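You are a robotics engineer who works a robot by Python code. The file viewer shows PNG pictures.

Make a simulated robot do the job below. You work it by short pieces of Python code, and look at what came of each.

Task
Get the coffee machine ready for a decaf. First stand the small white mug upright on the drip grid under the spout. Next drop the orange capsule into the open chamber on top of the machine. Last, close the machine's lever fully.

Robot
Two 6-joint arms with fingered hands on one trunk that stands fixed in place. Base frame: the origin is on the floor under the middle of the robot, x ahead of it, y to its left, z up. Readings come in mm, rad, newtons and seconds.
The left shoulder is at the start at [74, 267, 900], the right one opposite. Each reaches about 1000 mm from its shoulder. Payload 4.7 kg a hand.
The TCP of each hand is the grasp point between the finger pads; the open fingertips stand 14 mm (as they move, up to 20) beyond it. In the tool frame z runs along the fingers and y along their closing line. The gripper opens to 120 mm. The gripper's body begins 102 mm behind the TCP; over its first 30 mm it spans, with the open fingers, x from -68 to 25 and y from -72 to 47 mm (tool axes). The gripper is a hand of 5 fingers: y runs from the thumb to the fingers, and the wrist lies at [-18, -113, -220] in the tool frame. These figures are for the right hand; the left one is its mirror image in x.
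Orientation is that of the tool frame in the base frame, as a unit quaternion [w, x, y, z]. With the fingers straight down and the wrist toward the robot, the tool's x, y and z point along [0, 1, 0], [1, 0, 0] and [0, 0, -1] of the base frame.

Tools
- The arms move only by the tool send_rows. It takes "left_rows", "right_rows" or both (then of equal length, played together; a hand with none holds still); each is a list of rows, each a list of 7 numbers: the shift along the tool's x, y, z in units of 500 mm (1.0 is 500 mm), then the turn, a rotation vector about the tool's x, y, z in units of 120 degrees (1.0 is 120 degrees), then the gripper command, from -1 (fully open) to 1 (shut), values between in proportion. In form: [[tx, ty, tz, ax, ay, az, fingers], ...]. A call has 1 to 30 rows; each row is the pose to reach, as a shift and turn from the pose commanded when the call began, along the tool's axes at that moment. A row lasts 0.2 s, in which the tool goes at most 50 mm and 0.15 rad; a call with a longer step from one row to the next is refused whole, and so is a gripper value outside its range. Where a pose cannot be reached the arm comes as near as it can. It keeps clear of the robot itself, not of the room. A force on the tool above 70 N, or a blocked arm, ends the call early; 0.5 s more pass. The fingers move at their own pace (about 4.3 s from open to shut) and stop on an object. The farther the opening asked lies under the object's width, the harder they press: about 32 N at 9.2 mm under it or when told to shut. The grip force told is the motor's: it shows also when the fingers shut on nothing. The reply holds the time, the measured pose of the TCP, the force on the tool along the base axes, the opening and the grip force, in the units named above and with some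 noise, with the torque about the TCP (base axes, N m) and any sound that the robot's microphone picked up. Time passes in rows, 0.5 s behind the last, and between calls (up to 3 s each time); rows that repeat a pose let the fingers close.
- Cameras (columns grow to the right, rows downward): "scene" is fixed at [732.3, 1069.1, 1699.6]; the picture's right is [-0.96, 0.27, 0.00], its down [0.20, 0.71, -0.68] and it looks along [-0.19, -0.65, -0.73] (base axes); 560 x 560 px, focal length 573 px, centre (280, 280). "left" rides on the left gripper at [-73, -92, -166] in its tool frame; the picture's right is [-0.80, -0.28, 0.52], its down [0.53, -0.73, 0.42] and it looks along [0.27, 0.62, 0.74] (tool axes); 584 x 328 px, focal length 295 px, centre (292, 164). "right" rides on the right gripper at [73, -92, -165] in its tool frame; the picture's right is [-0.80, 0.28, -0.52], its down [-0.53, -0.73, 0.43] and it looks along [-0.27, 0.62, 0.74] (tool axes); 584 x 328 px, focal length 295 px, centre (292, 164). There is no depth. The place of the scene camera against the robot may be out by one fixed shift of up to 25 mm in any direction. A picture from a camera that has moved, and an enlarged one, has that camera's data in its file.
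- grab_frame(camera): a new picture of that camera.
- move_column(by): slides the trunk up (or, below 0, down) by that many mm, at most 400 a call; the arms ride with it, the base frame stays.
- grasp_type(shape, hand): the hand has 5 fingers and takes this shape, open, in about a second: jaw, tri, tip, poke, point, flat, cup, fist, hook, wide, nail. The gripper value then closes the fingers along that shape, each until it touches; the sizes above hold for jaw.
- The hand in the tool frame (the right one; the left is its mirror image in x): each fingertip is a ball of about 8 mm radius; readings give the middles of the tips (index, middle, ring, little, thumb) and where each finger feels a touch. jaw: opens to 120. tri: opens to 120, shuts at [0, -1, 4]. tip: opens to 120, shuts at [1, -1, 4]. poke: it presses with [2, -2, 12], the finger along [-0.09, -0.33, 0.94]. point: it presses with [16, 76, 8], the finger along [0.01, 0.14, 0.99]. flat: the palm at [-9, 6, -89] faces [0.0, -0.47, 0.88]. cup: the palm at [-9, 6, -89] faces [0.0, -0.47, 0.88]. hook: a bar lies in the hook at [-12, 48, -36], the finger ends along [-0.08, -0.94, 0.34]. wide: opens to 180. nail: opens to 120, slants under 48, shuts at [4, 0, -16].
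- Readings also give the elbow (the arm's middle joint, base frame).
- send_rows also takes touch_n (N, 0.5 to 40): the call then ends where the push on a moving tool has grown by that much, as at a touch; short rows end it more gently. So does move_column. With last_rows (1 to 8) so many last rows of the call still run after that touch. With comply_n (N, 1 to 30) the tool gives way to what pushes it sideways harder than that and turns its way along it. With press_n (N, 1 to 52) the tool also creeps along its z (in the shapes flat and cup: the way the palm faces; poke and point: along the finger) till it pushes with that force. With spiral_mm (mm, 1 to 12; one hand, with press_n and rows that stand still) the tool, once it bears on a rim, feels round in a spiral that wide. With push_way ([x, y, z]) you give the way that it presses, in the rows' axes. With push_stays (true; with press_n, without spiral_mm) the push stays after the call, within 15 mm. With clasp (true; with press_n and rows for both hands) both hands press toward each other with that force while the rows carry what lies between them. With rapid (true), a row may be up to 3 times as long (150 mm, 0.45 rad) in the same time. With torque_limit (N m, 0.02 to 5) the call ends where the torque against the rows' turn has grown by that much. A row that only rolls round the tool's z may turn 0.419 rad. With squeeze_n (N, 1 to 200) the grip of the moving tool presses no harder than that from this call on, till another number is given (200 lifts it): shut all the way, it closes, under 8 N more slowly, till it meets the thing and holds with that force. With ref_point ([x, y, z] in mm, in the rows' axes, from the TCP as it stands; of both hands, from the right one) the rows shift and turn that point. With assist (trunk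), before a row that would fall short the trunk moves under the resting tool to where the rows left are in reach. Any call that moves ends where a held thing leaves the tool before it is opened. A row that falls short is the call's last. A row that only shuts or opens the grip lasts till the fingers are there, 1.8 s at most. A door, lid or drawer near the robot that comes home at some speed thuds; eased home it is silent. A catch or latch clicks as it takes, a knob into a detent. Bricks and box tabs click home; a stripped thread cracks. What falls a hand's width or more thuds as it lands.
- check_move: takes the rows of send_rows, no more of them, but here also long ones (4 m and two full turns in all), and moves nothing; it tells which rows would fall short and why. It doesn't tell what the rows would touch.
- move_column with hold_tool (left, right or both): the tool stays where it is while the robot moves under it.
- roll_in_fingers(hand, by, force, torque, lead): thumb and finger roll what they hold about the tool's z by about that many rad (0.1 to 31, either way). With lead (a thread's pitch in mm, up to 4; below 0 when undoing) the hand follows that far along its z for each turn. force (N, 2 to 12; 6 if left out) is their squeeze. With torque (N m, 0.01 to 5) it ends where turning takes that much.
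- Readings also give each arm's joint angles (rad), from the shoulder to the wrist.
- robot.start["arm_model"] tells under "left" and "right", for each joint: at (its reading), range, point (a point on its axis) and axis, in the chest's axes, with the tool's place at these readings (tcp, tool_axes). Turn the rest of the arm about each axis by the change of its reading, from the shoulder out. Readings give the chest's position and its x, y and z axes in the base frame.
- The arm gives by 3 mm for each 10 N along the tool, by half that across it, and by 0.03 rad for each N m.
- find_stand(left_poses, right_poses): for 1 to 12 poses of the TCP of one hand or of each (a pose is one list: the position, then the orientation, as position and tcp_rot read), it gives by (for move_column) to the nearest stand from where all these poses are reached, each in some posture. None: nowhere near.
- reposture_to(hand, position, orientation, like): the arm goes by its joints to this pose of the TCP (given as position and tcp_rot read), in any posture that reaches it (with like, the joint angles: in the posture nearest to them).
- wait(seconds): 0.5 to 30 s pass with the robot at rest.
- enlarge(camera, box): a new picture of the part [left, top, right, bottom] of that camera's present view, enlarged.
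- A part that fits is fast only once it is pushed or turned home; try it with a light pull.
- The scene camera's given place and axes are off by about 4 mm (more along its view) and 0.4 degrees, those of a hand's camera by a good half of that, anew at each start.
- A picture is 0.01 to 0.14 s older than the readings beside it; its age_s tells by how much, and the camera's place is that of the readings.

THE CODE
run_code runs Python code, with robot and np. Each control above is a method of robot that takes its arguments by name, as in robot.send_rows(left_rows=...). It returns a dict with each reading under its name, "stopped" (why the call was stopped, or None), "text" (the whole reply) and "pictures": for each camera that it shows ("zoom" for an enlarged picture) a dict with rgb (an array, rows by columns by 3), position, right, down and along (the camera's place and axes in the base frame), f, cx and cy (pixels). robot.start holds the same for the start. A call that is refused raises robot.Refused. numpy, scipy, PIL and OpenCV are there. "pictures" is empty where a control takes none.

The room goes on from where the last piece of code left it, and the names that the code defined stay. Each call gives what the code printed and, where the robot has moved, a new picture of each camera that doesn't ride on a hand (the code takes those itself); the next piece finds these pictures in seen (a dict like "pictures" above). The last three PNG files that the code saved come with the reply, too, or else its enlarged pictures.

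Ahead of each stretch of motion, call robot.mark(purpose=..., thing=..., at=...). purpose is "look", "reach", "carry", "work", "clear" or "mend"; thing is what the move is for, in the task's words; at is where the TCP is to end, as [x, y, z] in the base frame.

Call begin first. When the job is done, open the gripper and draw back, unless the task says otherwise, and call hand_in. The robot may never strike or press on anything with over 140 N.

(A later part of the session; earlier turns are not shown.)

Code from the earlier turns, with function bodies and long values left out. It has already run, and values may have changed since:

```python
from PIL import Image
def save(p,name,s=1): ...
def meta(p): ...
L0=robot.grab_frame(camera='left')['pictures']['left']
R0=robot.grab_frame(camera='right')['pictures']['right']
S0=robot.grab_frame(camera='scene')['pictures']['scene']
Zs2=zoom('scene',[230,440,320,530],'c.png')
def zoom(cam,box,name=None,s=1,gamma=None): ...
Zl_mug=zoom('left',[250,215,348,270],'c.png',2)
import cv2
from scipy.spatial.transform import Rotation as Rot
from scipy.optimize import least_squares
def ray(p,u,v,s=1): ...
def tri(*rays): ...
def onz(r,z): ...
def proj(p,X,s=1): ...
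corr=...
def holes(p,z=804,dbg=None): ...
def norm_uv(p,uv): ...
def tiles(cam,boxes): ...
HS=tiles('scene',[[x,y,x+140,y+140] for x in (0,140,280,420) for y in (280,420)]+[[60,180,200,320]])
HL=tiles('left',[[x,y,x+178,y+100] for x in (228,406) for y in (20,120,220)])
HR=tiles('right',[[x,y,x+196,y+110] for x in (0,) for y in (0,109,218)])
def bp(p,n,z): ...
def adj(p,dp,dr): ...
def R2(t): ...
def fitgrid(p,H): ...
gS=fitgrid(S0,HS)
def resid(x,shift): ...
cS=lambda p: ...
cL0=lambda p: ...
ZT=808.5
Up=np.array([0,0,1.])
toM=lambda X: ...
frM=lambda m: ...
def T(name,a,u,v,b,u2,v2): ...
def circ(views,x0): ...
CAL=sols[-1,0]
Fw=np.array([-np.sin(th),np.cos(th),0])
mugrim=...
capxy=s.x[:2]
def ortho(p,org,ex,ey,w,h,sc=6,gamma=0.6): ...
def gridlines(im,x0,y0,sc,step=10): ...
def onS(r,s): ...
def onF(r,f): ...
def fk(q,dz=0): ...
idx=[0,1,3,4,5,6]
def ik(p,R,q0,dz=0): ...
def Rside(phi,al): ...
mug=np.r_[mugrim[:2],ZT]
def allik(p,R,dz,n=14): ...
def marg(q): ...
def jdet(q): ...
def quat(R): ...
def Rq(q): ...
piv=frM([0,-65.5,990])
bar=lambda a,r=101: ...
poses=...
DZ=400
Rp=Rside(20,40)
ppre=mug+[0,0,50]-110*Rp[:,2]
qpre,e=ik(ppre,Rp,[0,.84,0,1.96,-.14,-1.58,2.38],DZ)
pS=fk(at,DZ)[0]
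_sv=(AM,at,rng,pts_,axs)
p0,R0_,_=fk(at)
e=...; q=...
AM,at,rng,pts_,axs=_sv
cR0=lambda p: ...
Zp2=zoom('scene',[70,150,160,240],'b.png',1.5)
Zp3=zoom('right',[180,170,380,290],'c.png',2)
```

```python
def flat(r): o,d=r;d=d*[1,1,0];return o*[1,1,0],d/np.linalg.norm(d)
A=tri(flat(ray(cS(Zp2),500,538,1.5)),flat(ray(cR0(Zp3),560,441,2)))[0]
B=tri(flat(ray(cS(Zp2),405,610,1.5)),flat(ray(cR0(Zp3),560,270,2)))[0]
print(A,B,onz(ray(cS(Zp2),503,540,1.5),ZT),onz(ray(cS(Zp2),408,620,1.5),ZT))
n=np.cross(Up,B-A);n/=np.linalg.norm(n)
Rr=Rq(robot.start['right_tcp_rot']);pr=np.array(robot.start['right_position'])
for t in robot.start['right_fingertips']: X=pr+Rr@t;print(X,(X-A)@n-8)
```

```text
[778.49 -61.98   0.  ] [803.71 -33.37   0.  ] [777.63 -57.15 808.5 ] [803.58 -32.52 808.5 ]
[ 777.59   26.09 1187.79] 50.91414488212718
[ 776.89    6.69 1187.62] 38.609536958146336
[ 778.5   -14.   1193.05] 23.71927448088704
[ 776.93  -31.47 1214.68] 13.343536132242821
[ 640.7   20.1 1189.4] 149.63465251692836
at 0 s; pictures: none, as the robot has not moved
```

```python
robot.mark(purpose='reach',thing='small white mug',at=[float(v) for v in ppre])
r=robot.move_column(by=400,touch_n=8);print(r['text'])
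L1=robot.grab_frame(camera='left')['pictures']['left'];save(L1,'a.png',2)
R1=robot.grab_frame(camera='right')['pictures']['right'];save(R1,'b.png',2)
```

```text
time_s: 25.4
left_position: [459.7, 540.7, 1591.4]
left_tcp_rot: [0.001, 0.707, 0.707, -0.002]
left_force: [-0.6, 0.1, -0.2]
left_moment: [0.01, 0.02, 0.0]
left_finger_gap: 119.6
left_grip_force: 0.0
left_shape: jaw
left_fingertips: [[-7.1, 67.0, 3.5], [13.3, 68.5, 5.5], [33.1, 69.3, 0.0], [50.9, 66.9, -21.6], [-0.3, -69.2, 2.4]]
left_joint angles: [0.173, 2.564, 0.0, 1.26, 2.597, -1.349, -0.122]
left_elbow: [60.7, 498.7, 1658.4]
right_position: [710.2, 20.6, 1591.8]
right_tcp_rot: [0.0, 0.707, 0.707, -0.002]
right_force: [0.8, 0.6, -0.6]
right_moment: [0.02, 0.01, -0.02]
right_finger_gap: 119.5
right_grip_force: 0.2
right_shape: jaw
right_fingertips: [[6.7, 68.3, 4.6], [-12.7, 67.6, 4.8], [-33.4, 69.2, -0.6], [-50.9, 67.6, -22.2], [0.7, -68.6, 3.2]]
right_joint angles: [2.152, 0.161, 0.0, 0.548, 0.244, -1.988, 0.428]
right_elbow: [423.4, -125.8, 1561.6]
trunk travel left (down, up): [-776.0, 164.0]
chest position: [4.9, 2.5, 1297.7]
chest axes: [[1.0, 0.0, -0.0035], [0.0, 1.0, -0.0023], [0.0035, 0.0023, 1.0]]
at 25 s; pictures: scene, a.png, b.png
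```

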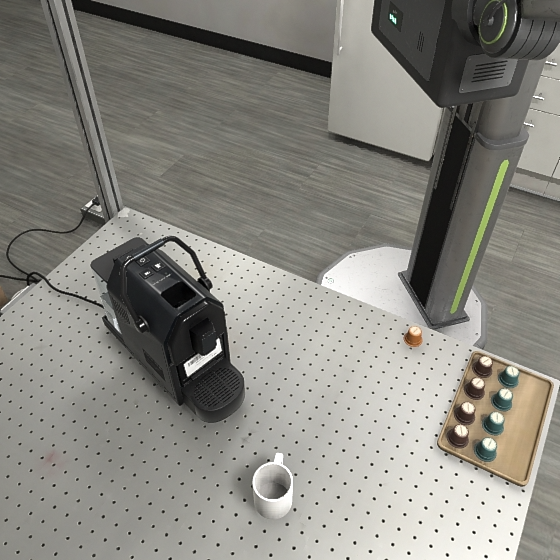

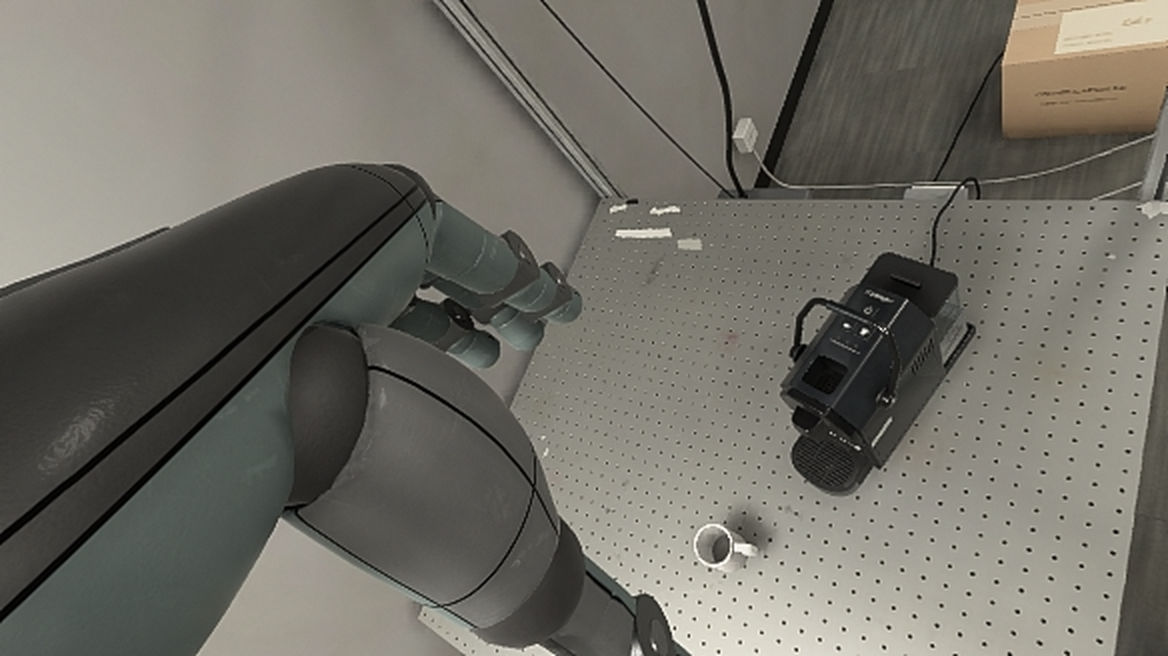

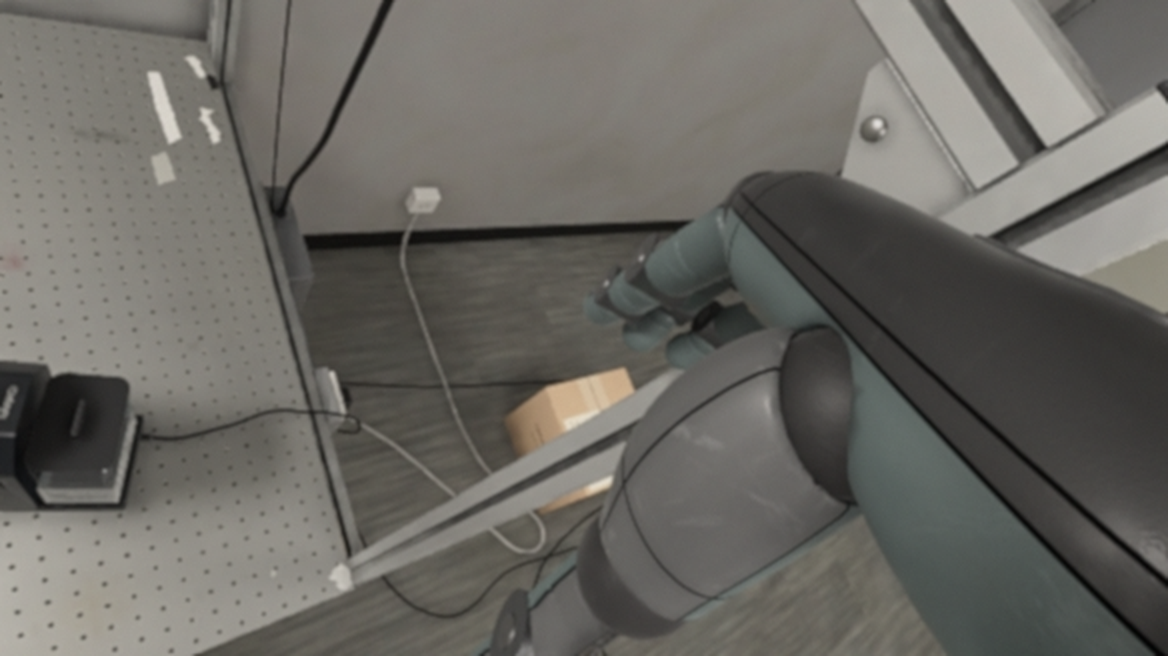

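```python
CH=np.array([4.9,2.5,1297.7-400])
Rp=Rside(24,40);ppre=mug+[0,0,50]-125*Rp[:,2]
qpre,e=ik(ppre,Rp,qpre,DZ);print(qpre,e,ppre)
robot.mark(purpose='reach',thing='small white mug',at=[float(v) for v in ppre])
r=robot.reposture_to(hand='left',position=[float(v) for v in ppre],orientation=quat(Rp),like=[float(v) for v in qpre])
def show(r):
    print('stopped',r['stopped']);print('\n'.join(l for l in r['text'].split('\n') if not l.startswith(('right_pos','right_tcp','right_mom','right_fin','right_gr','right_sh','right_jo','right_el','chest axes'))))
show(r)
L2=robot.grab_frame(camera='left')['pictures']['left'];save(L2,'a.png',2)
```

```text
[ 0.01  0.78  0.    1.97 -0.21 -1.65  2.38] 7.389832625863767e-13 [538.72 673.33 938.85]
stopped None
time_s: 32.8
left_position: [539.8, 674.3, 939.4]
left_tcp_rot: [0.413, -0.186, 0.887, 0.089]
left_force: [-0.3, 0.6, -0.3]
left_moment: [0.02, 0.0, 0.01]
left_finger_gap: 119.7
left_grip_force: 0.0
left_shape: jaw
left_fingertips: [[-7.1, 67.0, 3.5], [13.3, 68.5, 5.5], [33.1, 69.3, 0.0], [50.9, 66.9, -21.6], [-0.3, -69.2, 2.4]]
left_joint angles: [0.009, 0.777, 0.0, 1.984, -0.216, -1.66, 2.381]
left_elbow: [106.0, 564.0, 994.0]
right_force: [-0.6, 0.1, -0.4]
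trunk travel left (down, up): [-776.0, 164.0]
chest position: [5.2, 3.1, 1298.2]
at 33 s; pictures: scene, a.png
```

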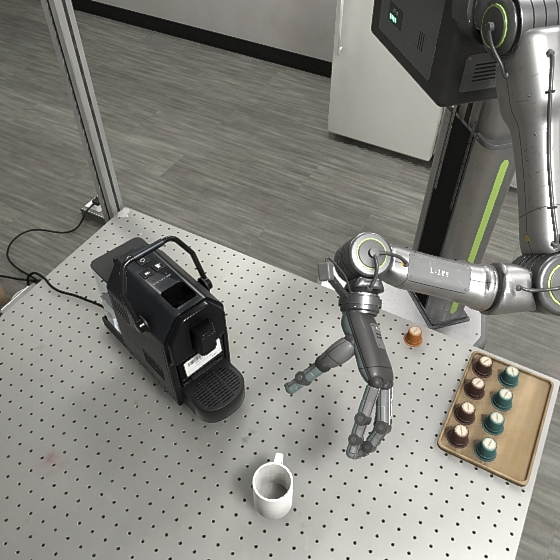

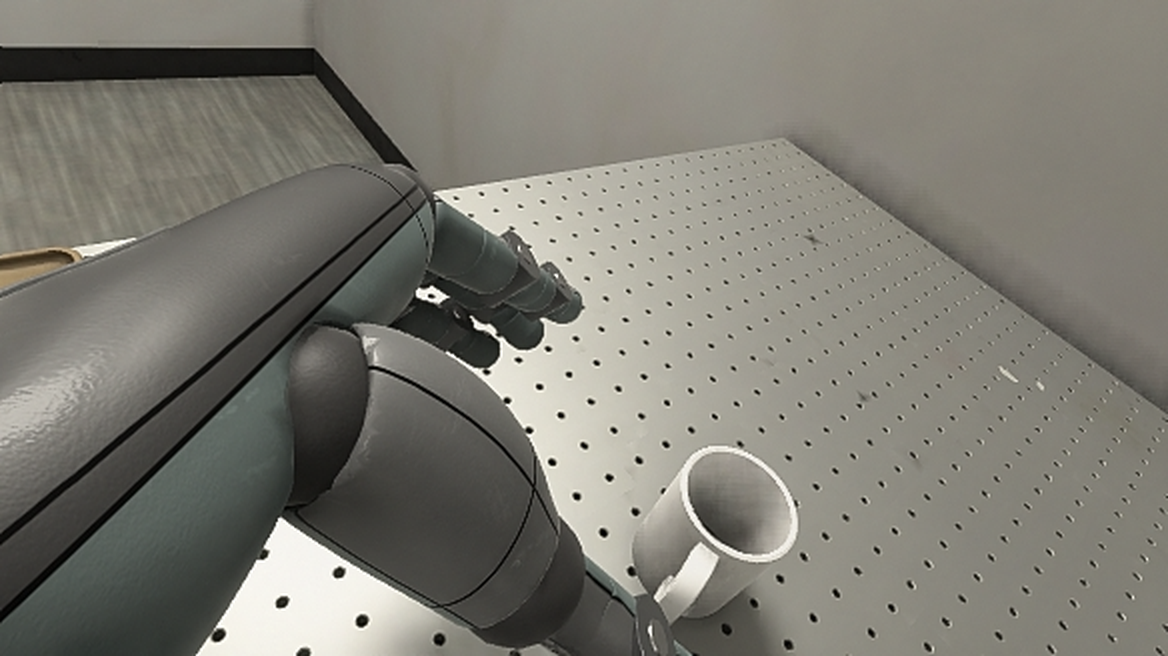

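```python
def pose(r): return np.array(r['left_position']),Rq(r['left_tcp_rot'])
def overlay(p,name,s=2,balls=(),lines=(),gamma=1):
    im=(255*(np.asarray(p['rgb'])/255.)**gamma).astype(np.uint8)
    im=cv2.resize(im,None,fx=s,fy=s,interpolation=cv2.INTER_CUBIC)
    for X,rad in balls:
        uv=proj(p,X,s)[0];d=(X-p['position'])@p['along']
        cv2.circle(im,(int(uv[0]),int(uv[1])),max(1,int(rad*p['f']*s/d)),(255,0,0),1)
    for Ln in lines: cv2.polylines(im,[np.round(proj(p,Ln,s)-.5).astype(np.int32)],False,(0,255,0),1)
    Image.fromarray(im).save(name)
ang=np.linspace(0,2*np.pi,49)
ring=lambda c,rad:np.asarray(c)+rad*np.stack([np.cos(ang),np.sin(ang),0*ang],1)
def tips(r): p,R=pose(r);return [(p+R@np.array(t),8) for t in r['left_fingertips']]
ml=[ring(mugrim[:3],29.6),ring(mug,29.6)]
z=zoom('scene',[240,340,420,520]);overlay(cS(z),'a.png',2,tips(r),ml)
z=zoom('left',[180,120,550,328]);overlay(z,'b.png',2,tips(r),ml)
```

```text
None (560, 560, 3) 1783.5 124.4 -186.7
None (328, 584, 3) 465.7 176.9 69.4
at 33 s; pictures: a.png, b.png
```

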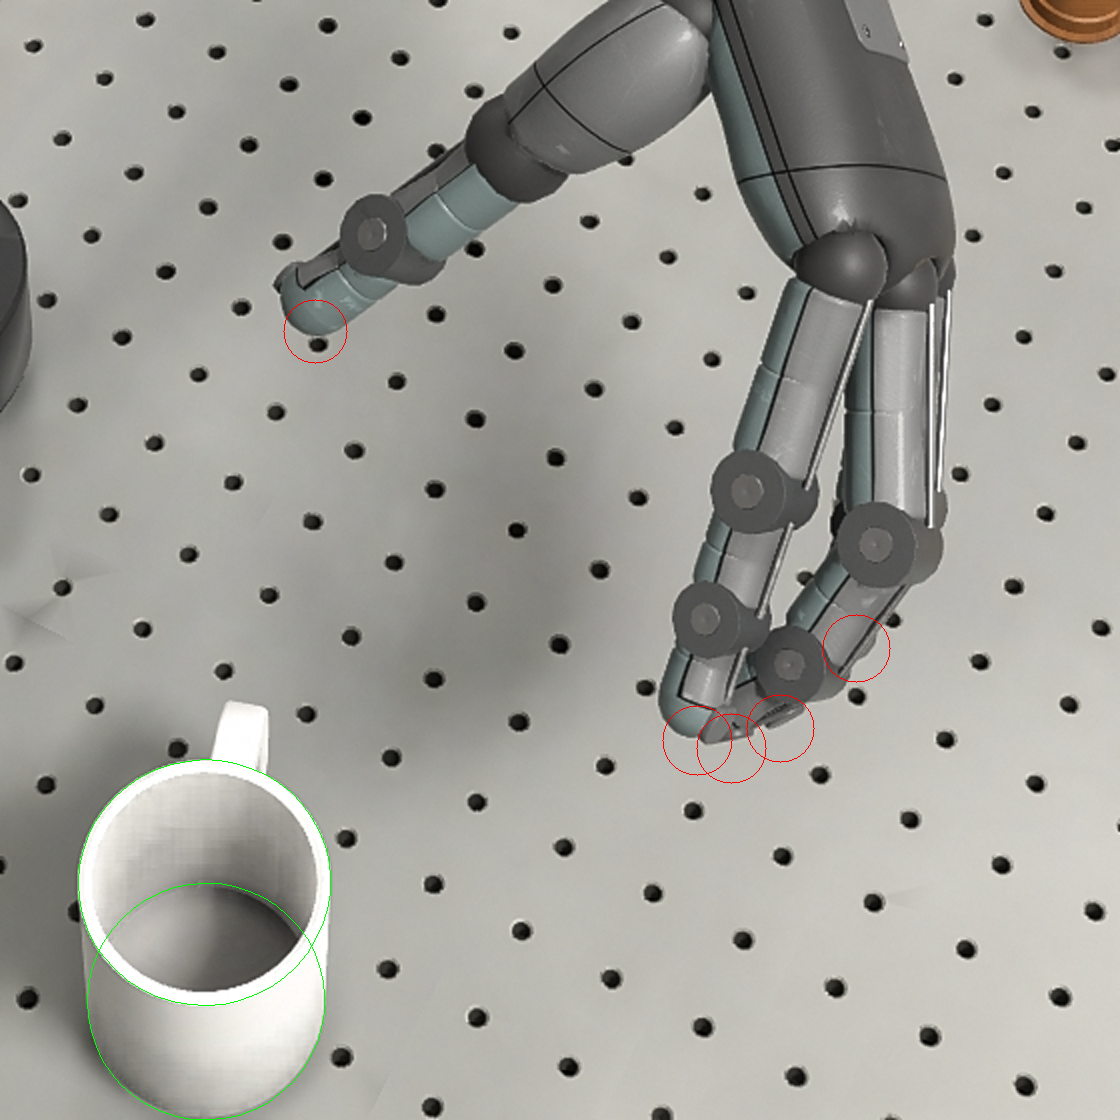

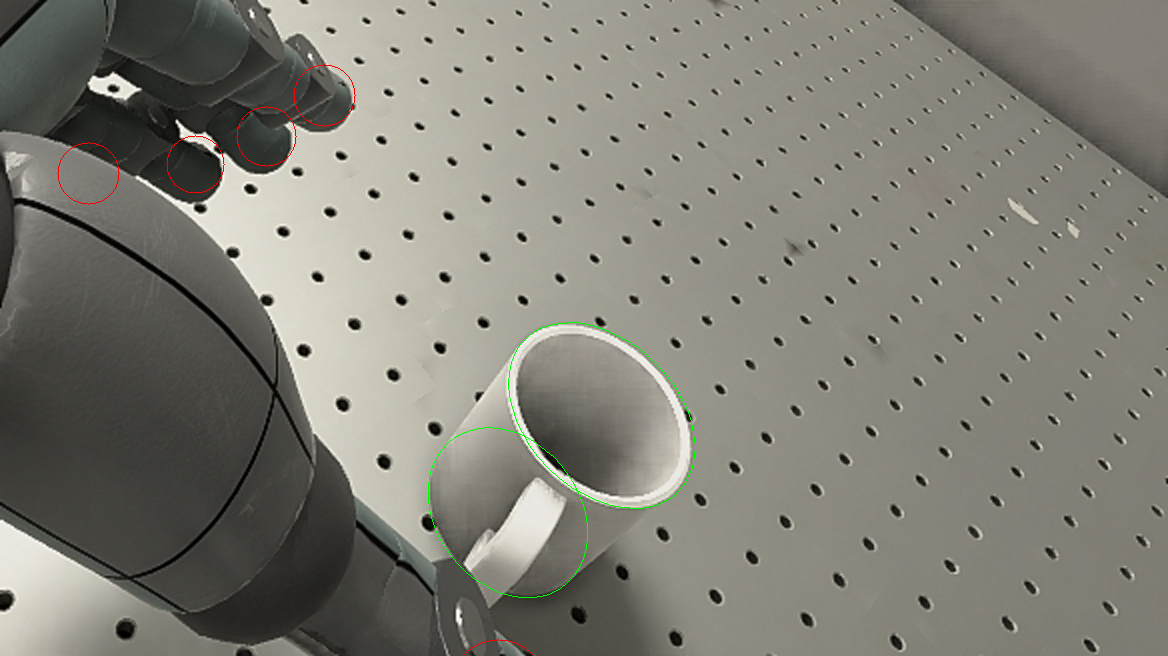

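```python
HL1=norm_uv(L1,holes(L1));HL2=tiles('left',[[x,y,x+178,y+100] for x in (228,406) for y in (125,228)])
HR1=norm_uv(R1,holes(R1))
print(len(HL1),len(HL2),len(HR1))
def fitgrid(p,H,zr=(790,830)):
    best=None
    for z in np.arange(*zr,2):
        X=bp(p,H,z)[:,:2]
        for t in np.radians(np.arange(44,46,0.2)):
            G=X@R2(t).T/25;e=np.exp(2j*np.pi*G).mean(0);s=abs(e).sum()
            if best is None or s>best[0]: best=(s,z,t,np.angle(e)/2/np.pi)
    s,z,t,o=best
    x=np.array([z,t,o[0],o[1],0,0])
    def G(x): return bp(adj(p,0,[x[4],x[5],0]),H,x[0])[:,:2]@R2(x[1]).T/25-x[2:4]
    for it in range(3):
        I=np.round(G(x))
        x=least_squares(lambda x:((G(x)-I)*25).ravel(),x,loss='cauchy',f_scale=0.5).x
    e=np.linalg.norm((G(x)-I)*25,axis=1)
    print(round(s,2),'camz',p['position'][2],'z',x[0],'ang',np.degrees(x[1]),'off',x[2:4]*25,'tilt',np.degrees(x[4:]),'res',np.median(e),(e<1.5).sum())
    return x,I,e<1.5
gL=fitgrid(L0,HL);gL1=fitgrid(L1,HL1);gL2=fitgrid(L2,HL2);gR=fitgrid(R0,HR);gR1=fitgrid(R1,HR1)
save(L2,'a.png',1)
```

```text
276 205 6
1.95 camz 1355.5 z 809.7313382632819 ang 44.894687109408906 off [-7.68  1.94] tilt [ 0.13 -0.3 ] res 0.1076026931369605 459
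1.89 camz 1756.2 z 816.6814953429412 ang 44.96888581208977 off [19.3   1.87] tilt [ 0.24 -0.47] res 0.5059203681775634 254
1.99 camz 1099.7 z 804.7298532850745 ang 44.6397587287028 off [-6.82  4.81] tilt [0.1  0.28] res 0.06700316132395333 205
1.99 camz 1358.2 z 806.7420058038438 ang 44.85718297348566 off [-6.66 -4.57] tilt [ 0.02 -0.23] res 0.09196014036131808 198
1.32 camz 1758.0 z 827.6954956610945 ang 43.65904612241468 off [ 4.06 -6.77] tilt [ 0.16 -0.74] res 1.4025745376198757 3
at 33 s; pictures: a.png
```

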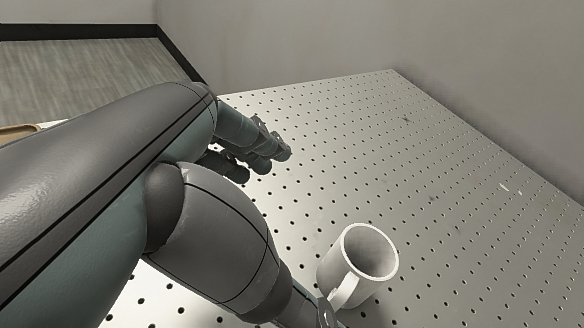

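```python
zs_f=zoom('scene',[240,340,420,520]);zl_f=zoom('left',[180,120,550,328])
tp=[t for t,_ in tips(r)]
def he(p,h):
    B=np.stack([p['right'],p['down'],p['along']],1);return adj(p,B@h[:3],B@h[3:])
LV=[(L0,HL,gL,(0,0)),(L1,HL1,gL1,(1,0)),(L2,HL2,gL2,(0,0))]
def res2(x,show_=False):
    r_=[]
    def gr(p,H,g,sh,w):
        _,I,ok=g;G=bp(p,H[ok],x[0])[:,:2]@R2(x[1]).T-x[2:4]-x[4]*(I[ok]+sh);r_.append(G.ravel()/w)
        if show_: print('rms',np.sqrt((G**2).mean()))
    sc=lambda p:adj(p,x[5:8],x[8:11])
    gr(sc(S0),HS,gS,(-1,0),.5)
    for i,(p,H,g,sh) in enumerate(LV):
        n=x[17+6*i:23+6*i];gr(adj(he(p,x[11:17]),n[:3],n[3:]),H,g,sh,2 if i==1 else .5);r_+= [n[:3]/.5,n[3:]/.002]
    r_+=[x[5:8]/15,x[8:11]/.007,x[11:14]/2.3,x[14:17]/.004]
    f=[]
    for k,uv in[(4,(312,302)),(0,(693,703))]: f.append((proj(sc(zs_f),tp[k],2)[0]-uv)/3)
    for k,uv in[(0,(322,102)),(1,(262,145)),(2,(193,174))]: f.append((proj(he(zl_f,x[11:17]),tp[k],2)[0]-uv)/3)
    if show_: print(np.array(f)*3)
    return np.concatenate(r_+f)
x0=np.zeros(35);x0[:5]=[800,np.radians(45),-16,0,25.4]
s=least_squares(res2,x0,x_scale='jac');C2=s.x;res2(C2,True)
print(s.cost,C2[0],np.degrees(C2[1]),C2[2:5],'scene',C2[5:8],np.degrees(C2[8:11]),'he',C2[11:14],np.degrees(C2[14:17]))
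for i in range(3): n=C2[17+6*i:23+6*i];print(n[:3],np.degrees(n[3:]))
cS=lambda p:adj(p,C2[5:8],C2[8:11]);cL=lambda p:he(p,C2[11:17]);cL0=lambda p:adj(cL(p),C2[17:20],C2[20:23])
P={}
for k,(a,u,v,b,u2,v2) in corr.items():
    P[k],e=tri(ray(cL0(a),u,v,2),ray(cS(b),u2,v2,2));print(k,P[k],e)
d=(P['pl_l']+P['pl_r'])/2-(P['b1']+P['b3'])/2
th=np.arctan2(-d[0],d[1]);Sx=np.array([np.cos(th),np.sin(th),0]);Fw=np.array([-np.sin(th),np.cos(th),0]);MR=np.stack([Sx,Fw,Up],1)
O=(P['sp_l']+P['sp_r'])/2*[1,1,0];print(O,np.degrees(th))
ZT=C2[0]+.3
mugrim=circ([(cS(Zs2),1,[(141,260),(393,258),(267,138),(268,383)]),(cL0(Zl_mug),2,[(415,124),(540,275),(370,488),(260,240),(495,420),(500,162)])],[590,690,880,29])
mug=np.r_[mugrim[:2],ZT];ml=[ring(mugrim[:3],30),ring(mug,30)]
overlay(cS(zs_f),'a.png',2,tips(r),ml);overlay(cL(zl_f),'b.png',2,tips(r),ml)
```

```text
None (560, 560, 3) 1783.5 124.4 -186.7
None (328, 584, 3) 465.7 176.9 69.4
rms 0.09609866808132371
rms 0.12580535898595882
rms 0.43453945707193553
rms 0.08238009700210422
[[ 3.17  1.72]
 [-1.52  0.76]
 [ 1.39 -0.93]
 [ 2.93 -2.83]
 [ 1.28 -3.5 ]]
76.30306067958152 799.6757211320041 44.887748990546335 [-17.91   0.43  25.42] scene [-11.31  -6.64   0.74] [ 0.13  0.19 -0.33] he [ 1.31 -0.4   0.71] [ 0.27 -0.23  0.04]
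[-0.21  0.6   0.11] [0.02 0.03 0.07]
[ 0.07 -0.03  0.01] [ 0.06 -0.07 -0.01]
[ 0.06 -0.28 -0.27] [-0.1   0.05  0.04]
water [ 717.84  402.41 1026.81] [0.1, 0.1]
ready [ 739.08  413.38 1026.89] [0.1, 0.1]
sp_l [700.92 501.54 995.92] [0.0, 0.0]
sp_r [668.9  485.48 996.08] [0.0, 0.0]
lab_r [651.11 466.9  874.94] [0.3, 0.3]
lab_l [717.87 500.87 870.73] [0.1, 0.1]
pl_l [685.38 520.9  987.96] [0.1, 0.1]
pl_r [662.47 509.24 987.89] [0.1, 0.1]
b1 [ 752.02  406.19 1028.81] [0.1, 0.1]
b2 [ 735.96  397.85 1028.79] [0.1, 0.1]
b3 [ 715.64  387.32 1029.34] [0.2, 0.2]
[684.91 493.51   0.  ] 26.85204270786961
[628.23 717.72 871.85  30.06] [ 50.71 225.63 871.85] [ 0.  -0.  -0.  -0.1  0.1 -0.3 -0.2  0.1  0.5 -0.1]
at 33 s; pictures: a.png, b.png
```

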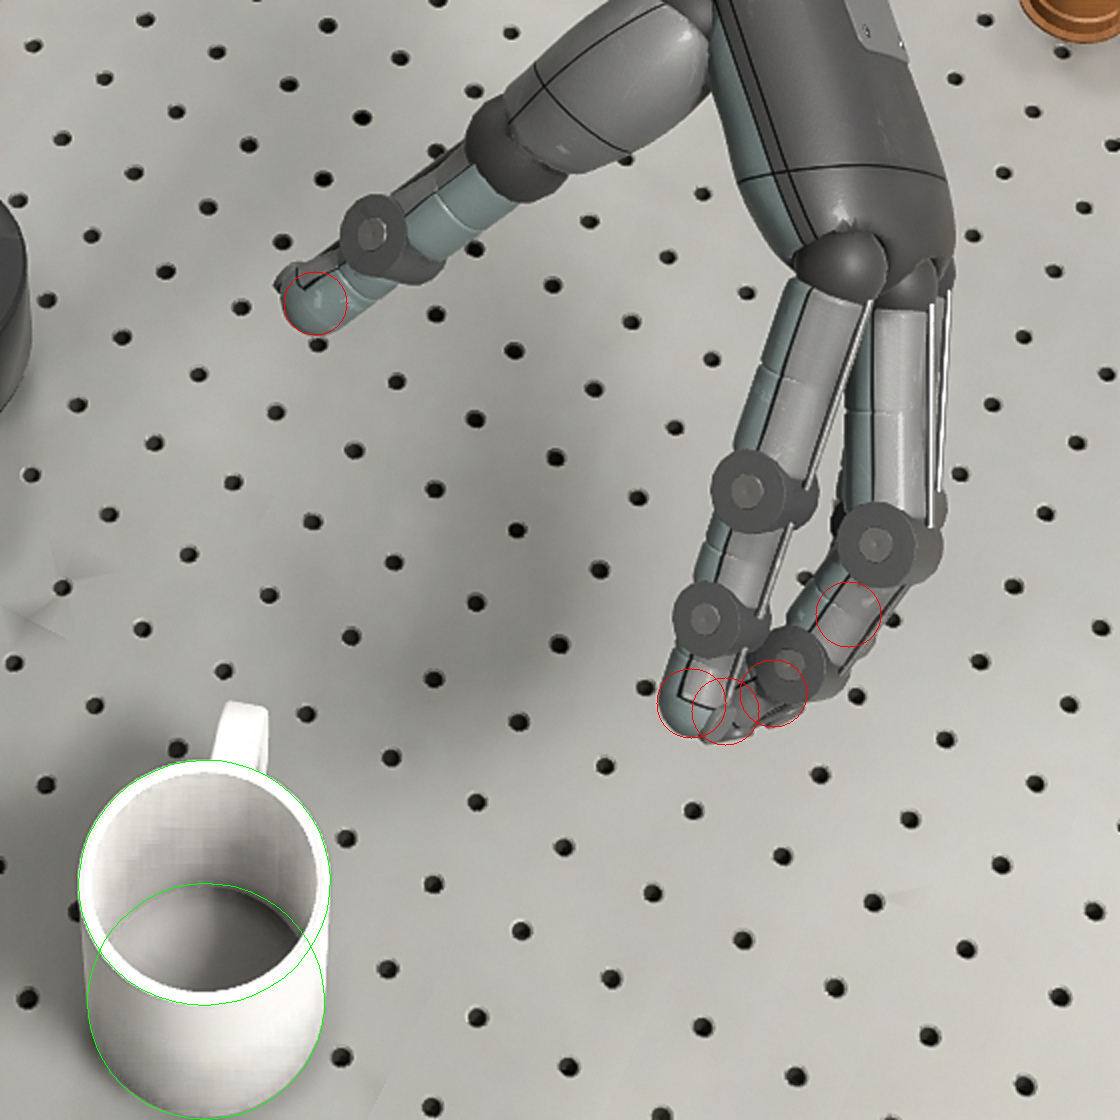

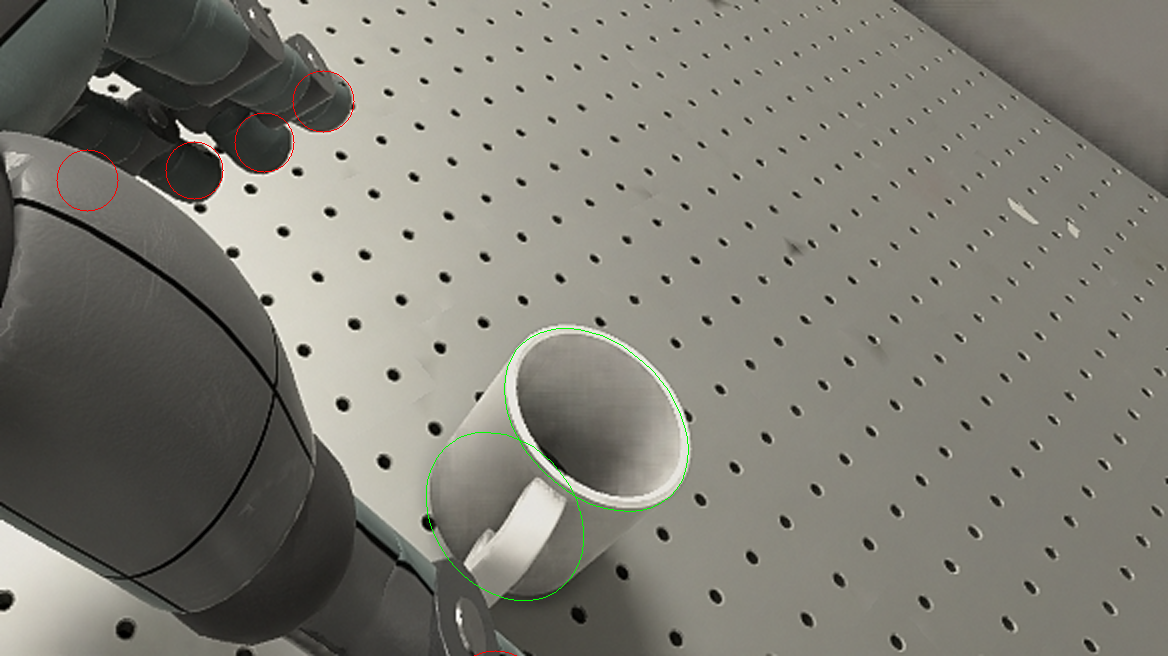

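```python
from scipy.spatial.transform import Slerp,RotationSpline
from scipy.interpolate import PchipInterpolator
gv=lambda gap:float(np.clip(1-gap/60,-1,1))
def path(p0,R0,g0,wps):
    # wps: (n_rows,p,R,gap); smooth, eased at both ends
    ts=np.r_[0,np.cumsum([w[0] for w in wps])].astype(float);N=int(ts[-1])
    ext=lambda a:np.vstack([a[:1],a,a[-1:]]);te=np.r_[-1,ts,N+1]
    Pi=PchipInterpolator(te,ext(np.array([p0]+[w[1] for w in wps])))
    Rs=Rot.from_matrix([R0]+[w[2] for w in wps]);an=np.r_[0,np.cumsum((Rs[1:]*Rs[:-1].inv()).magnitude()+1e-6)]
    Ai=PchipInterpolator(te,ext(an[:,None])[:,0]);sl=Slerp(an,Rs)
    return [(Pi(t),sl(float(np.clip(Ai(t),0,an[-1]))).as_matrix(),np.interp(t,ts,[g0]+[w[3] for w in wps])) for t in range(1,N+1)]
def torows(p0,R0,seq):
    return [[*map(float,R0.T@(p-p0)/500),*map(float,Rot.from_matrix(R0.T@R).as_rotvec()/np.radians(120)),gv(g)] for p,R,g in seq]
def check(r,seq,v=True):
    p0,R0=pose(r);q=np.array(r['left_joint angles']);ms=ma=mj=0;mm=9;me=0
    for i,(p,R,g) in enumerate(seq):
        ms=max(ms,np.linalg.norm(p-p0));ma=max(ma,Rot.from_matrix(R0.T@R).magnitude());p0,R0=p,R
        q2,e=ik(p,R,q,DZ);mj=max(mj,np.abs(q2-q).max());q=q2;mm=min(mm,marg(q));me=max(me,e)
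        if v and (i%3==2 or i==len(seq)-1): J=fk(q,DZ)[2];print(i,p.round(),'M',toM(p).round(),q,'det',round(jdet(q),2),'el',J[3].round(),'wrM',toM(J[5]).round())
    print('n',len(seq),'step',round(ms,1),round(ma,3),'jstep',round(mj,2),'margin',round(mm,2),'err',round(me,1))
def send(seq,base=None,**kw):
    global r
    p0,R0=base or pose(r)
    r=robot.send_rows(left_rows=torows(p0,R0,seq),**kw);show(r);return r
fl=lambda p:[float(v) for v in p]
pg=mug+[0,0,50]
seq=path(*pose(r),120,[(9,pg,Rp,84)])+[(pg,Rp,g) for g in (72,60,48,40,40)]
check(r,seq)
robot.mark(purpose='reach',thing='small white mug',at=fl(pg))
send(seq,squeeze_n=16)
z=zoom('scene',[200,390,370,560]);overlay(cS(z),'a.png',2,tips(r),ml)
L3=robot.grab_frame(camera='left')['pictures']['left'];overlay(cL(L3),'b.png',2,tips(r),ml)
```

```text
2 [563. 686. 916.] M [-22. 227. 916.] [ 0.05  0.74  0.    1.85 -0.24 -1.56  2.37] det 0.39 el [125. 554. 984.] wrM [-208.  122. 1044.]
5 [605. 706. 873.] M [ 25. 226. 873.] [ 0.13  0.67  0.    1.62 -0.3  -1.4   2.37] det 0.48 el [160. 532. 972.] wrM [-161.  122. 1001.]
8 [628. 718. 850.] M [ 51. 226. 850.] [ 0.19  0.65  0.    1.48 -0.33 -1.31  2.38] det 0.51 el [183. 521. 970.] wrM [-135.  121.  978.]
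11 [628. 718. 850.] M [ 51. 226. 850.] [ 0.19  0.65  0.    1.48 -0.33 -1.31  2.38] det 0.51 el [183. 521. 970.] wrM [-135.  121.  978.]
13 [628. 718. 850.] M [ 51. 226. 850.] [ 0.19  0.65  0.    1.48 -0.33 -1.31  2.38] det 0.51 el [183. 521. 970.] wrM [-135.  121.  978.]
n 14 step 22.1 0.001 jstep 0.08 margin 0.37 err 0.0
stopped None
time_s: 37.5
left_position: [626.3, 715.9, 849.4]
left_tcp_rot: [0.411, -0.192, 0.887, 0.089]
left_force: [-0.3, 0.5, 0.5]
left_mean force: [-0.06, 0.06, 0.03]
left_moment: [0.02, -0.01, -0.01]
left_finger_gap: 53.2
left_grip_force: 16.7
left_shape: jaw
left_fingertips: [[-6.7, 35.9, 5.1], [12.1, 35.8, 4.3], [31.4, 30.2, 0.1], [50.0, 32.9, -15.2], [0.4, -34.9, 2.6]]
left_touch: [[-7.4, 30.9, 4.7], [11.9, 30.5, 6.0], -, -, [0.2, -27.7, 3.5]]
left_joint angles: [0.182, 0.646, 0.0, 1.496, -0.332, -1.325, 2.386]
left_elbow: [179.3, 520.7, 968.7]
right_force: [0.2, -0.8, 0.6]
right_mean force: [0.14, 0.14, 0.14]
left joints allow a turn about the tool's z of: [1.745, -0.873]
trunk travel left (down, up): [-776.0, 164.0]
chest position: [5.7, 3.0, 1298.2]
None (560, 560, 3) 1888.5 263.5 -362.4
at 38 s; pictures: scene, a.png, b.png
```

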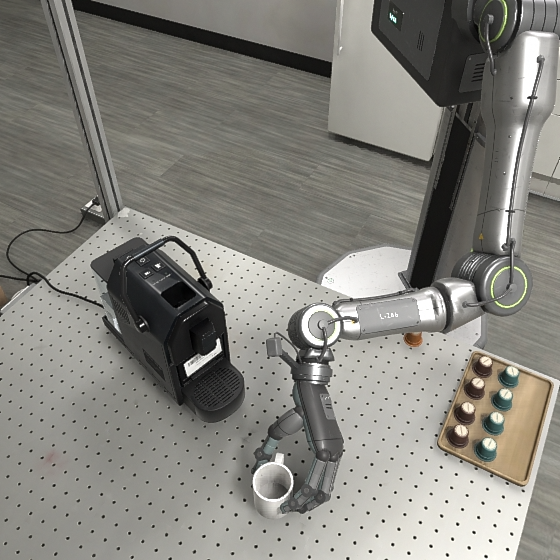

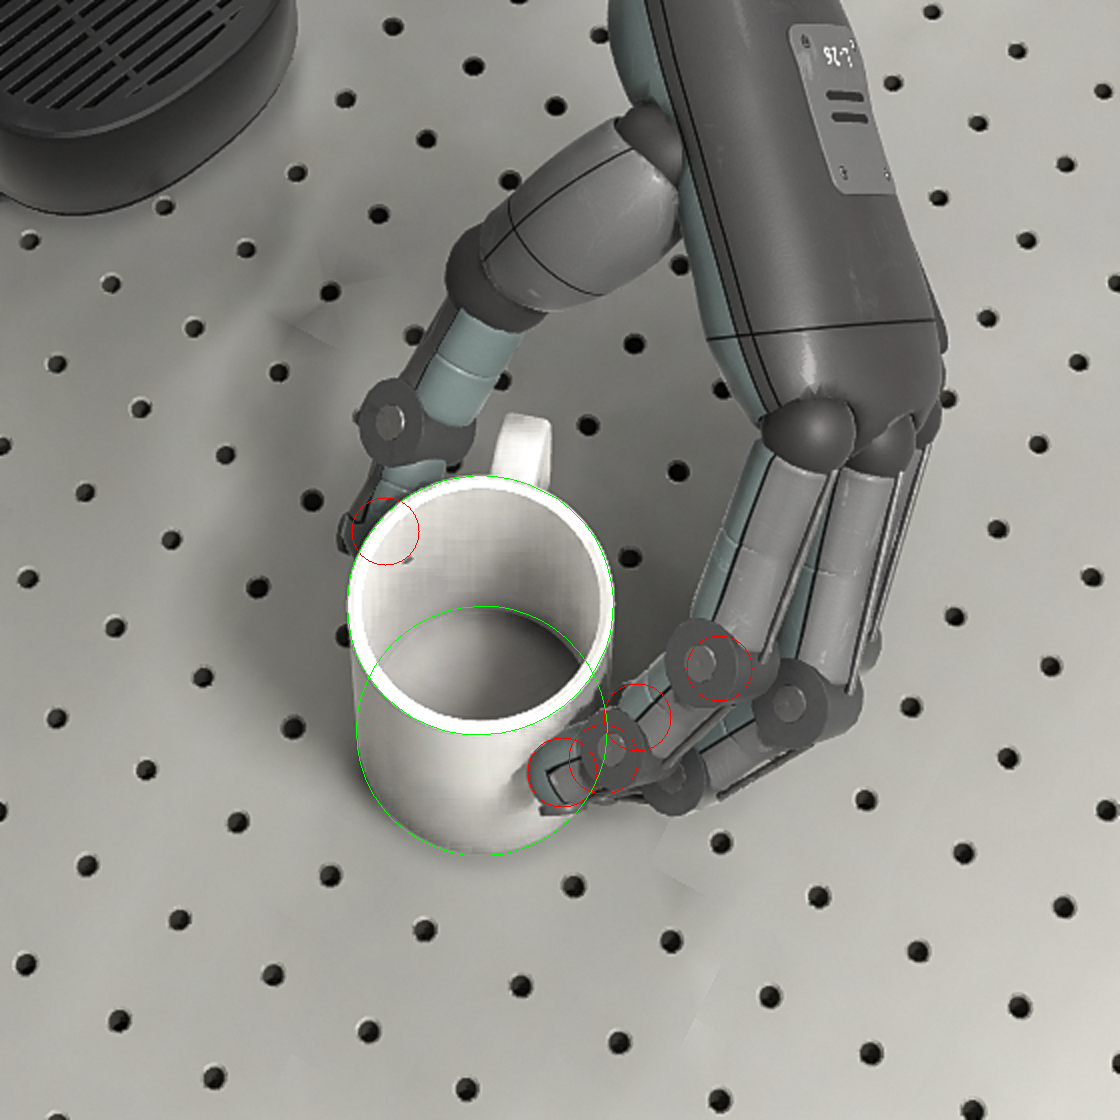

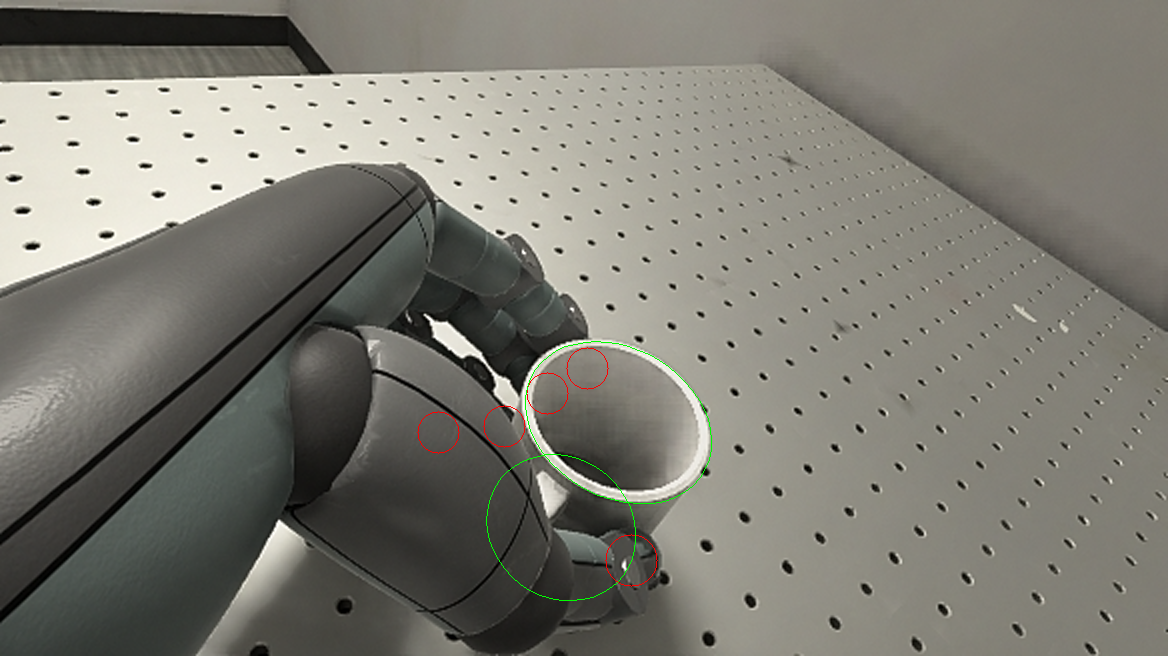

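```python
pm,Rm=pose(r);mug_in=Rm.T@(mug-pm);up_in=Rm.T@Up;print(mug_in,up_in)
ZG=ZT+44.8
Rz=lambda d:Rot.from_rotvec(Up*np.radians(d)).as_matrix()
Rpl=Rz(-82)@Rm
tcp_for=lambda m,R:m-R@mug_in
seq=path(pm,Rm,40,[(4,pm+[0,0,35],Rz(-6)@Rm,40),(7,tcp_for(frM([22,165,ZG+8]),Rz(-50)@Rm),Rz(-50)@Rm,40),(7,tcp_for(frM([0,102,ZG+8]),Rpl),Rpl,40)])
check(r,seq)
robot.mark(purpose='carry',thing='small white mug',at=fl(tcp_for(frM([0,31,ZG]),Rpl)))
send(seq)
def mugl(r):
    p,R=pose(r);b=p+R@mug_in;print('mug base M',toM(b),'up',R@up_in);return [ring(b,30),ring(b+72*(R@up_in),30)]
z=zoom('scene',[150,320,320,490]);overlay(cS(z),'a.png',2,tips(r),mugl(r),.8)
L3=robot.grab_frame(camera='left')['pictures']['left'];overlay(cL(L3),'b.png',2,tips(r),mugl(r),.7)
```

```text
[36.08  0.85 33.87] [-0.76  0.   -0.65]
2 [626. 716. 877.] M [ 48. 225. 877.] [ 0.16  0.7   0.    1.56 -0.25 -1.32  2.33] det 0.48 el [171. 539. 982.] wrM [-143.  132. 1005.]
5 [626. 707. 892.] M [ 44. 217. 892.] [ 0.09  0.78  0.    1.64 -0.12 -1.19  2.24] det 0.42 el [141. 567. 999.] wrM [-161.  162. 1021.]
8 [627. 673. 900.] M [ 29. 187. 900.] [-0.01  0.9   0.    1.68  0.15 -0.85  2.02] det 0.31 el [  99.  601. 1032.] wrM [-181.  212. 1029.]
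11 [628. 641. 902.] M [ 16. 157. 902.] [-0.04  0.96  0.    1.62  0.55 -0.58  1.58] det 0.23 el [  89.  618. 1054.] wrM [-175.  249. 1031.]
14 [633. 605. 902.] M [  4. 123. 902.] [ 0.01  0.98  0.    1.5   1.2  -0.52  0.84] det 0.22 el [ 106.  621. 1059.] wrM [-150.  269. 1031.]
17 [637. 586. 902.] M [ -1. 104. 902.] [ 0.05  0.97  0.    1.43  1.47 -0.6   0.5 ] det 0.25 el [ 123.  618. 1058.] wrM [-131.  272. 1031.]
n 18 step 12.5 0.133 jstep 0.26 margin 0.63 err 0.0
stopped None
time_s: 41.8
left_position: [637.2, 586.5, 902.7]
left_tcp_rot: [0.37, 0.439, 0.793, -0.205]
left_force: [-0.1, 0.3, -1.1]
left_moment: [-0.02, 0.0, 0.01]
left_finger_gap: 52.7
left_grip_force: 15.7
left_shape: jaw
left_fingertips: [[-6.7, 35.9, 5.1], [12.1, 35.8, 4.3], [31.4, 30.2, 0.1], [50.0, 32.9, -15.2], [-1.1, -35.9, 3.2]]
left_touch: [[-6.7, 29.9, 4.6], [11.8, 30.1, 5.7], -, -, [-1.4, -28.4, 4.2]]
left_joint angles: [0.047, 0.976, 0.0, 1.443, 1.485, -0.593, 0.494]
left_elbow: [117.8, 621.2, 1059.2]
right_force: [0.0, -0.3, 0.0]
left joints allow a turn about the tool's z of: [0.0, -2.443]
trunk travel left (down, up): [-776.0, 164.0]
chest position: [5.5, 3.6, 1298.2]
None (560, 560, 3) 1888.5 428.2 -131.8
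mug base M [  0.53 101.82 853.29] up [-0.  0.  1.]
mug base M [  0.53 101.82 853.29] up [-0.  0.  1.]
at 42 s; pictures: scene, a.png, b.png
```

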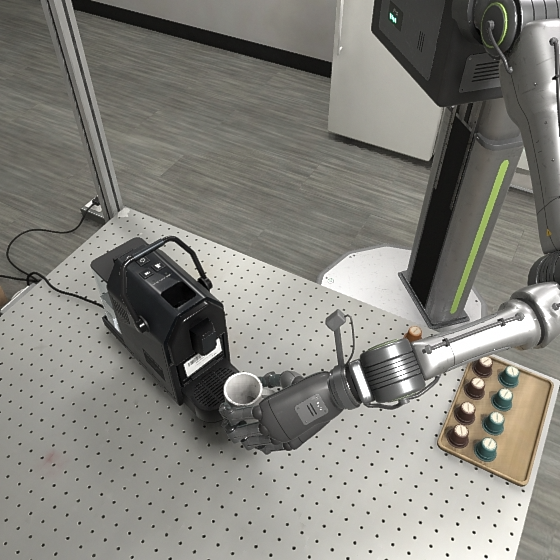

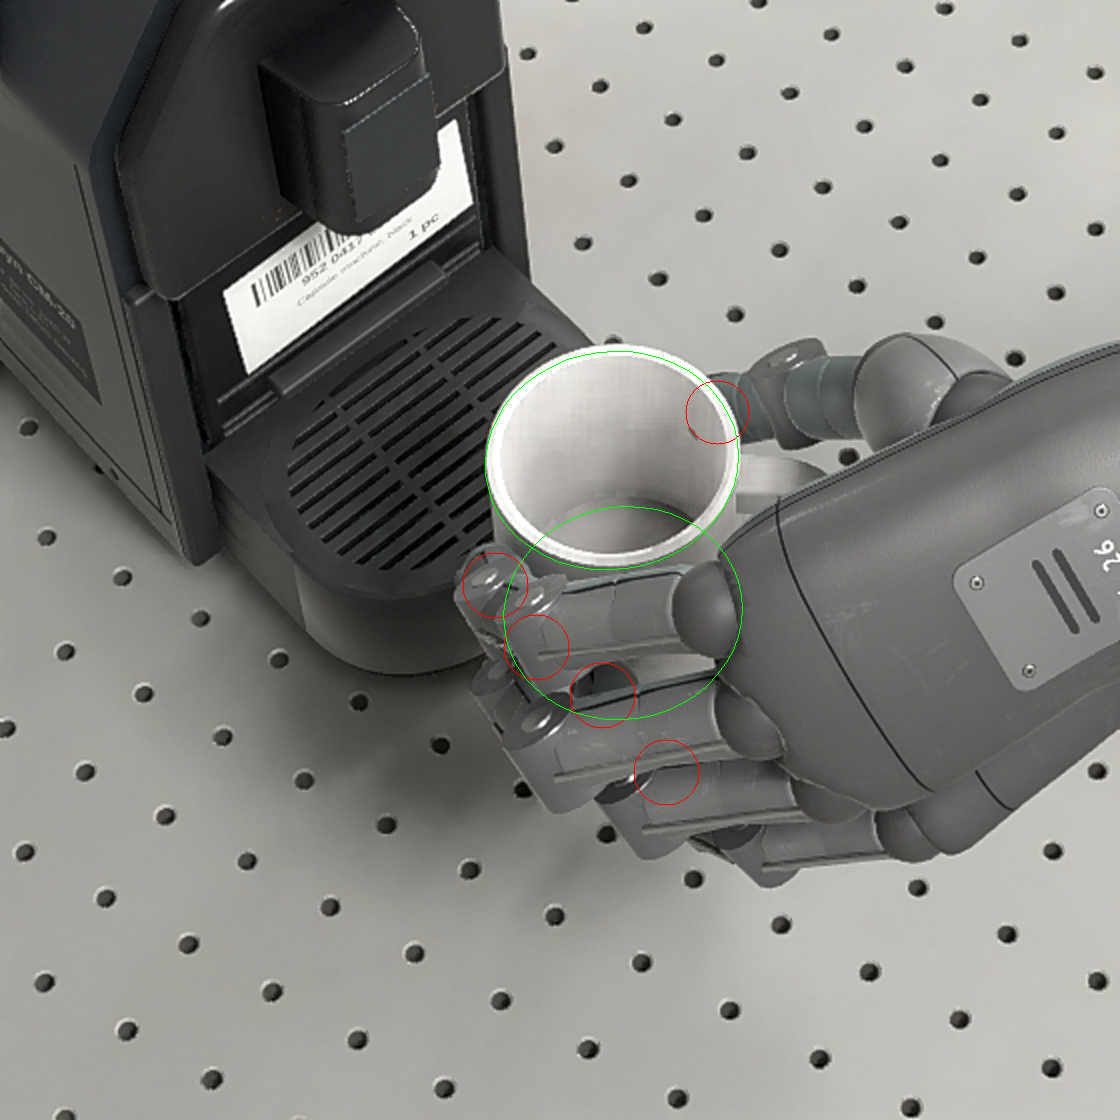

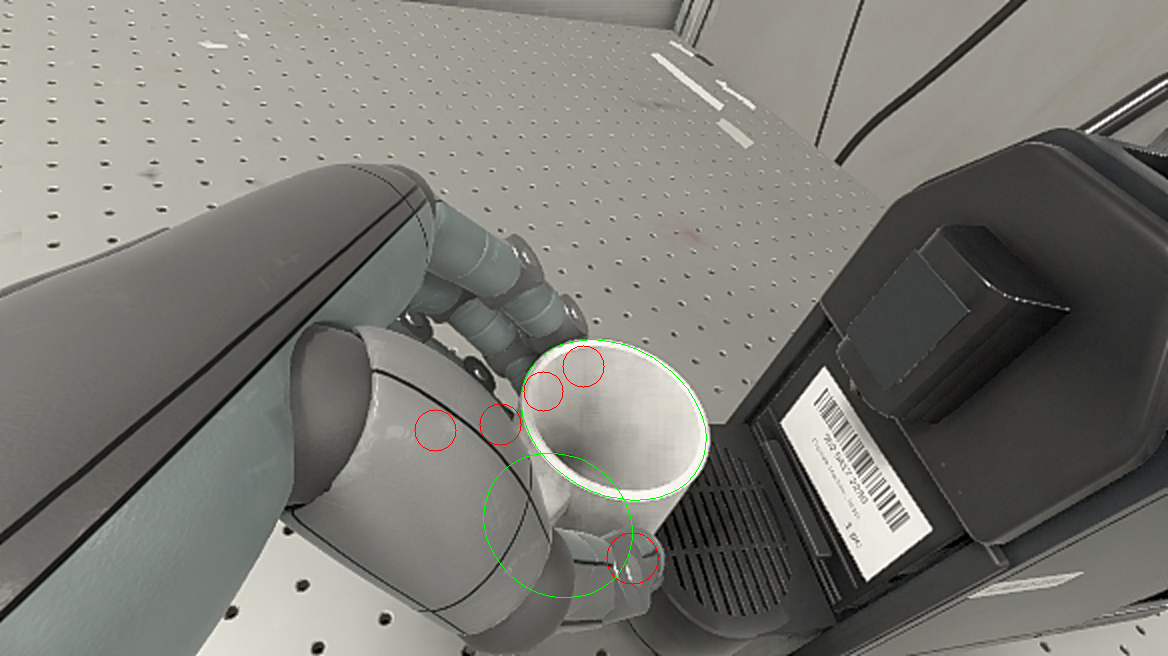

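```python
z=zoom('left',[300,100,584,328])
ell=frM(np.stack([41.5*np.cos(ang),26.6+32*np.sin(ang),ZG+0*ang],1))
overlay(cL(z),'a.png',3,[(P[k],.5) for k in('sp_r','lab_r','lab_l','pl_l','pl_r')],[ell,frM([[-28,-2,861.5],[28,-2,861.5]])],.55)
z2=zoom('left',[390,150,490,230],'b.png',2,.5)
print(onS(ray(cL(L3),850,388,2),0))
```

```text
None (328, 584, 3) 424.9 163.9 92.1
b.png (328, 584, 3) 1210.8 -314.8 57.4
[  0.    21.36 939.91]
at 42 s; pictures: a.png, b.png
```

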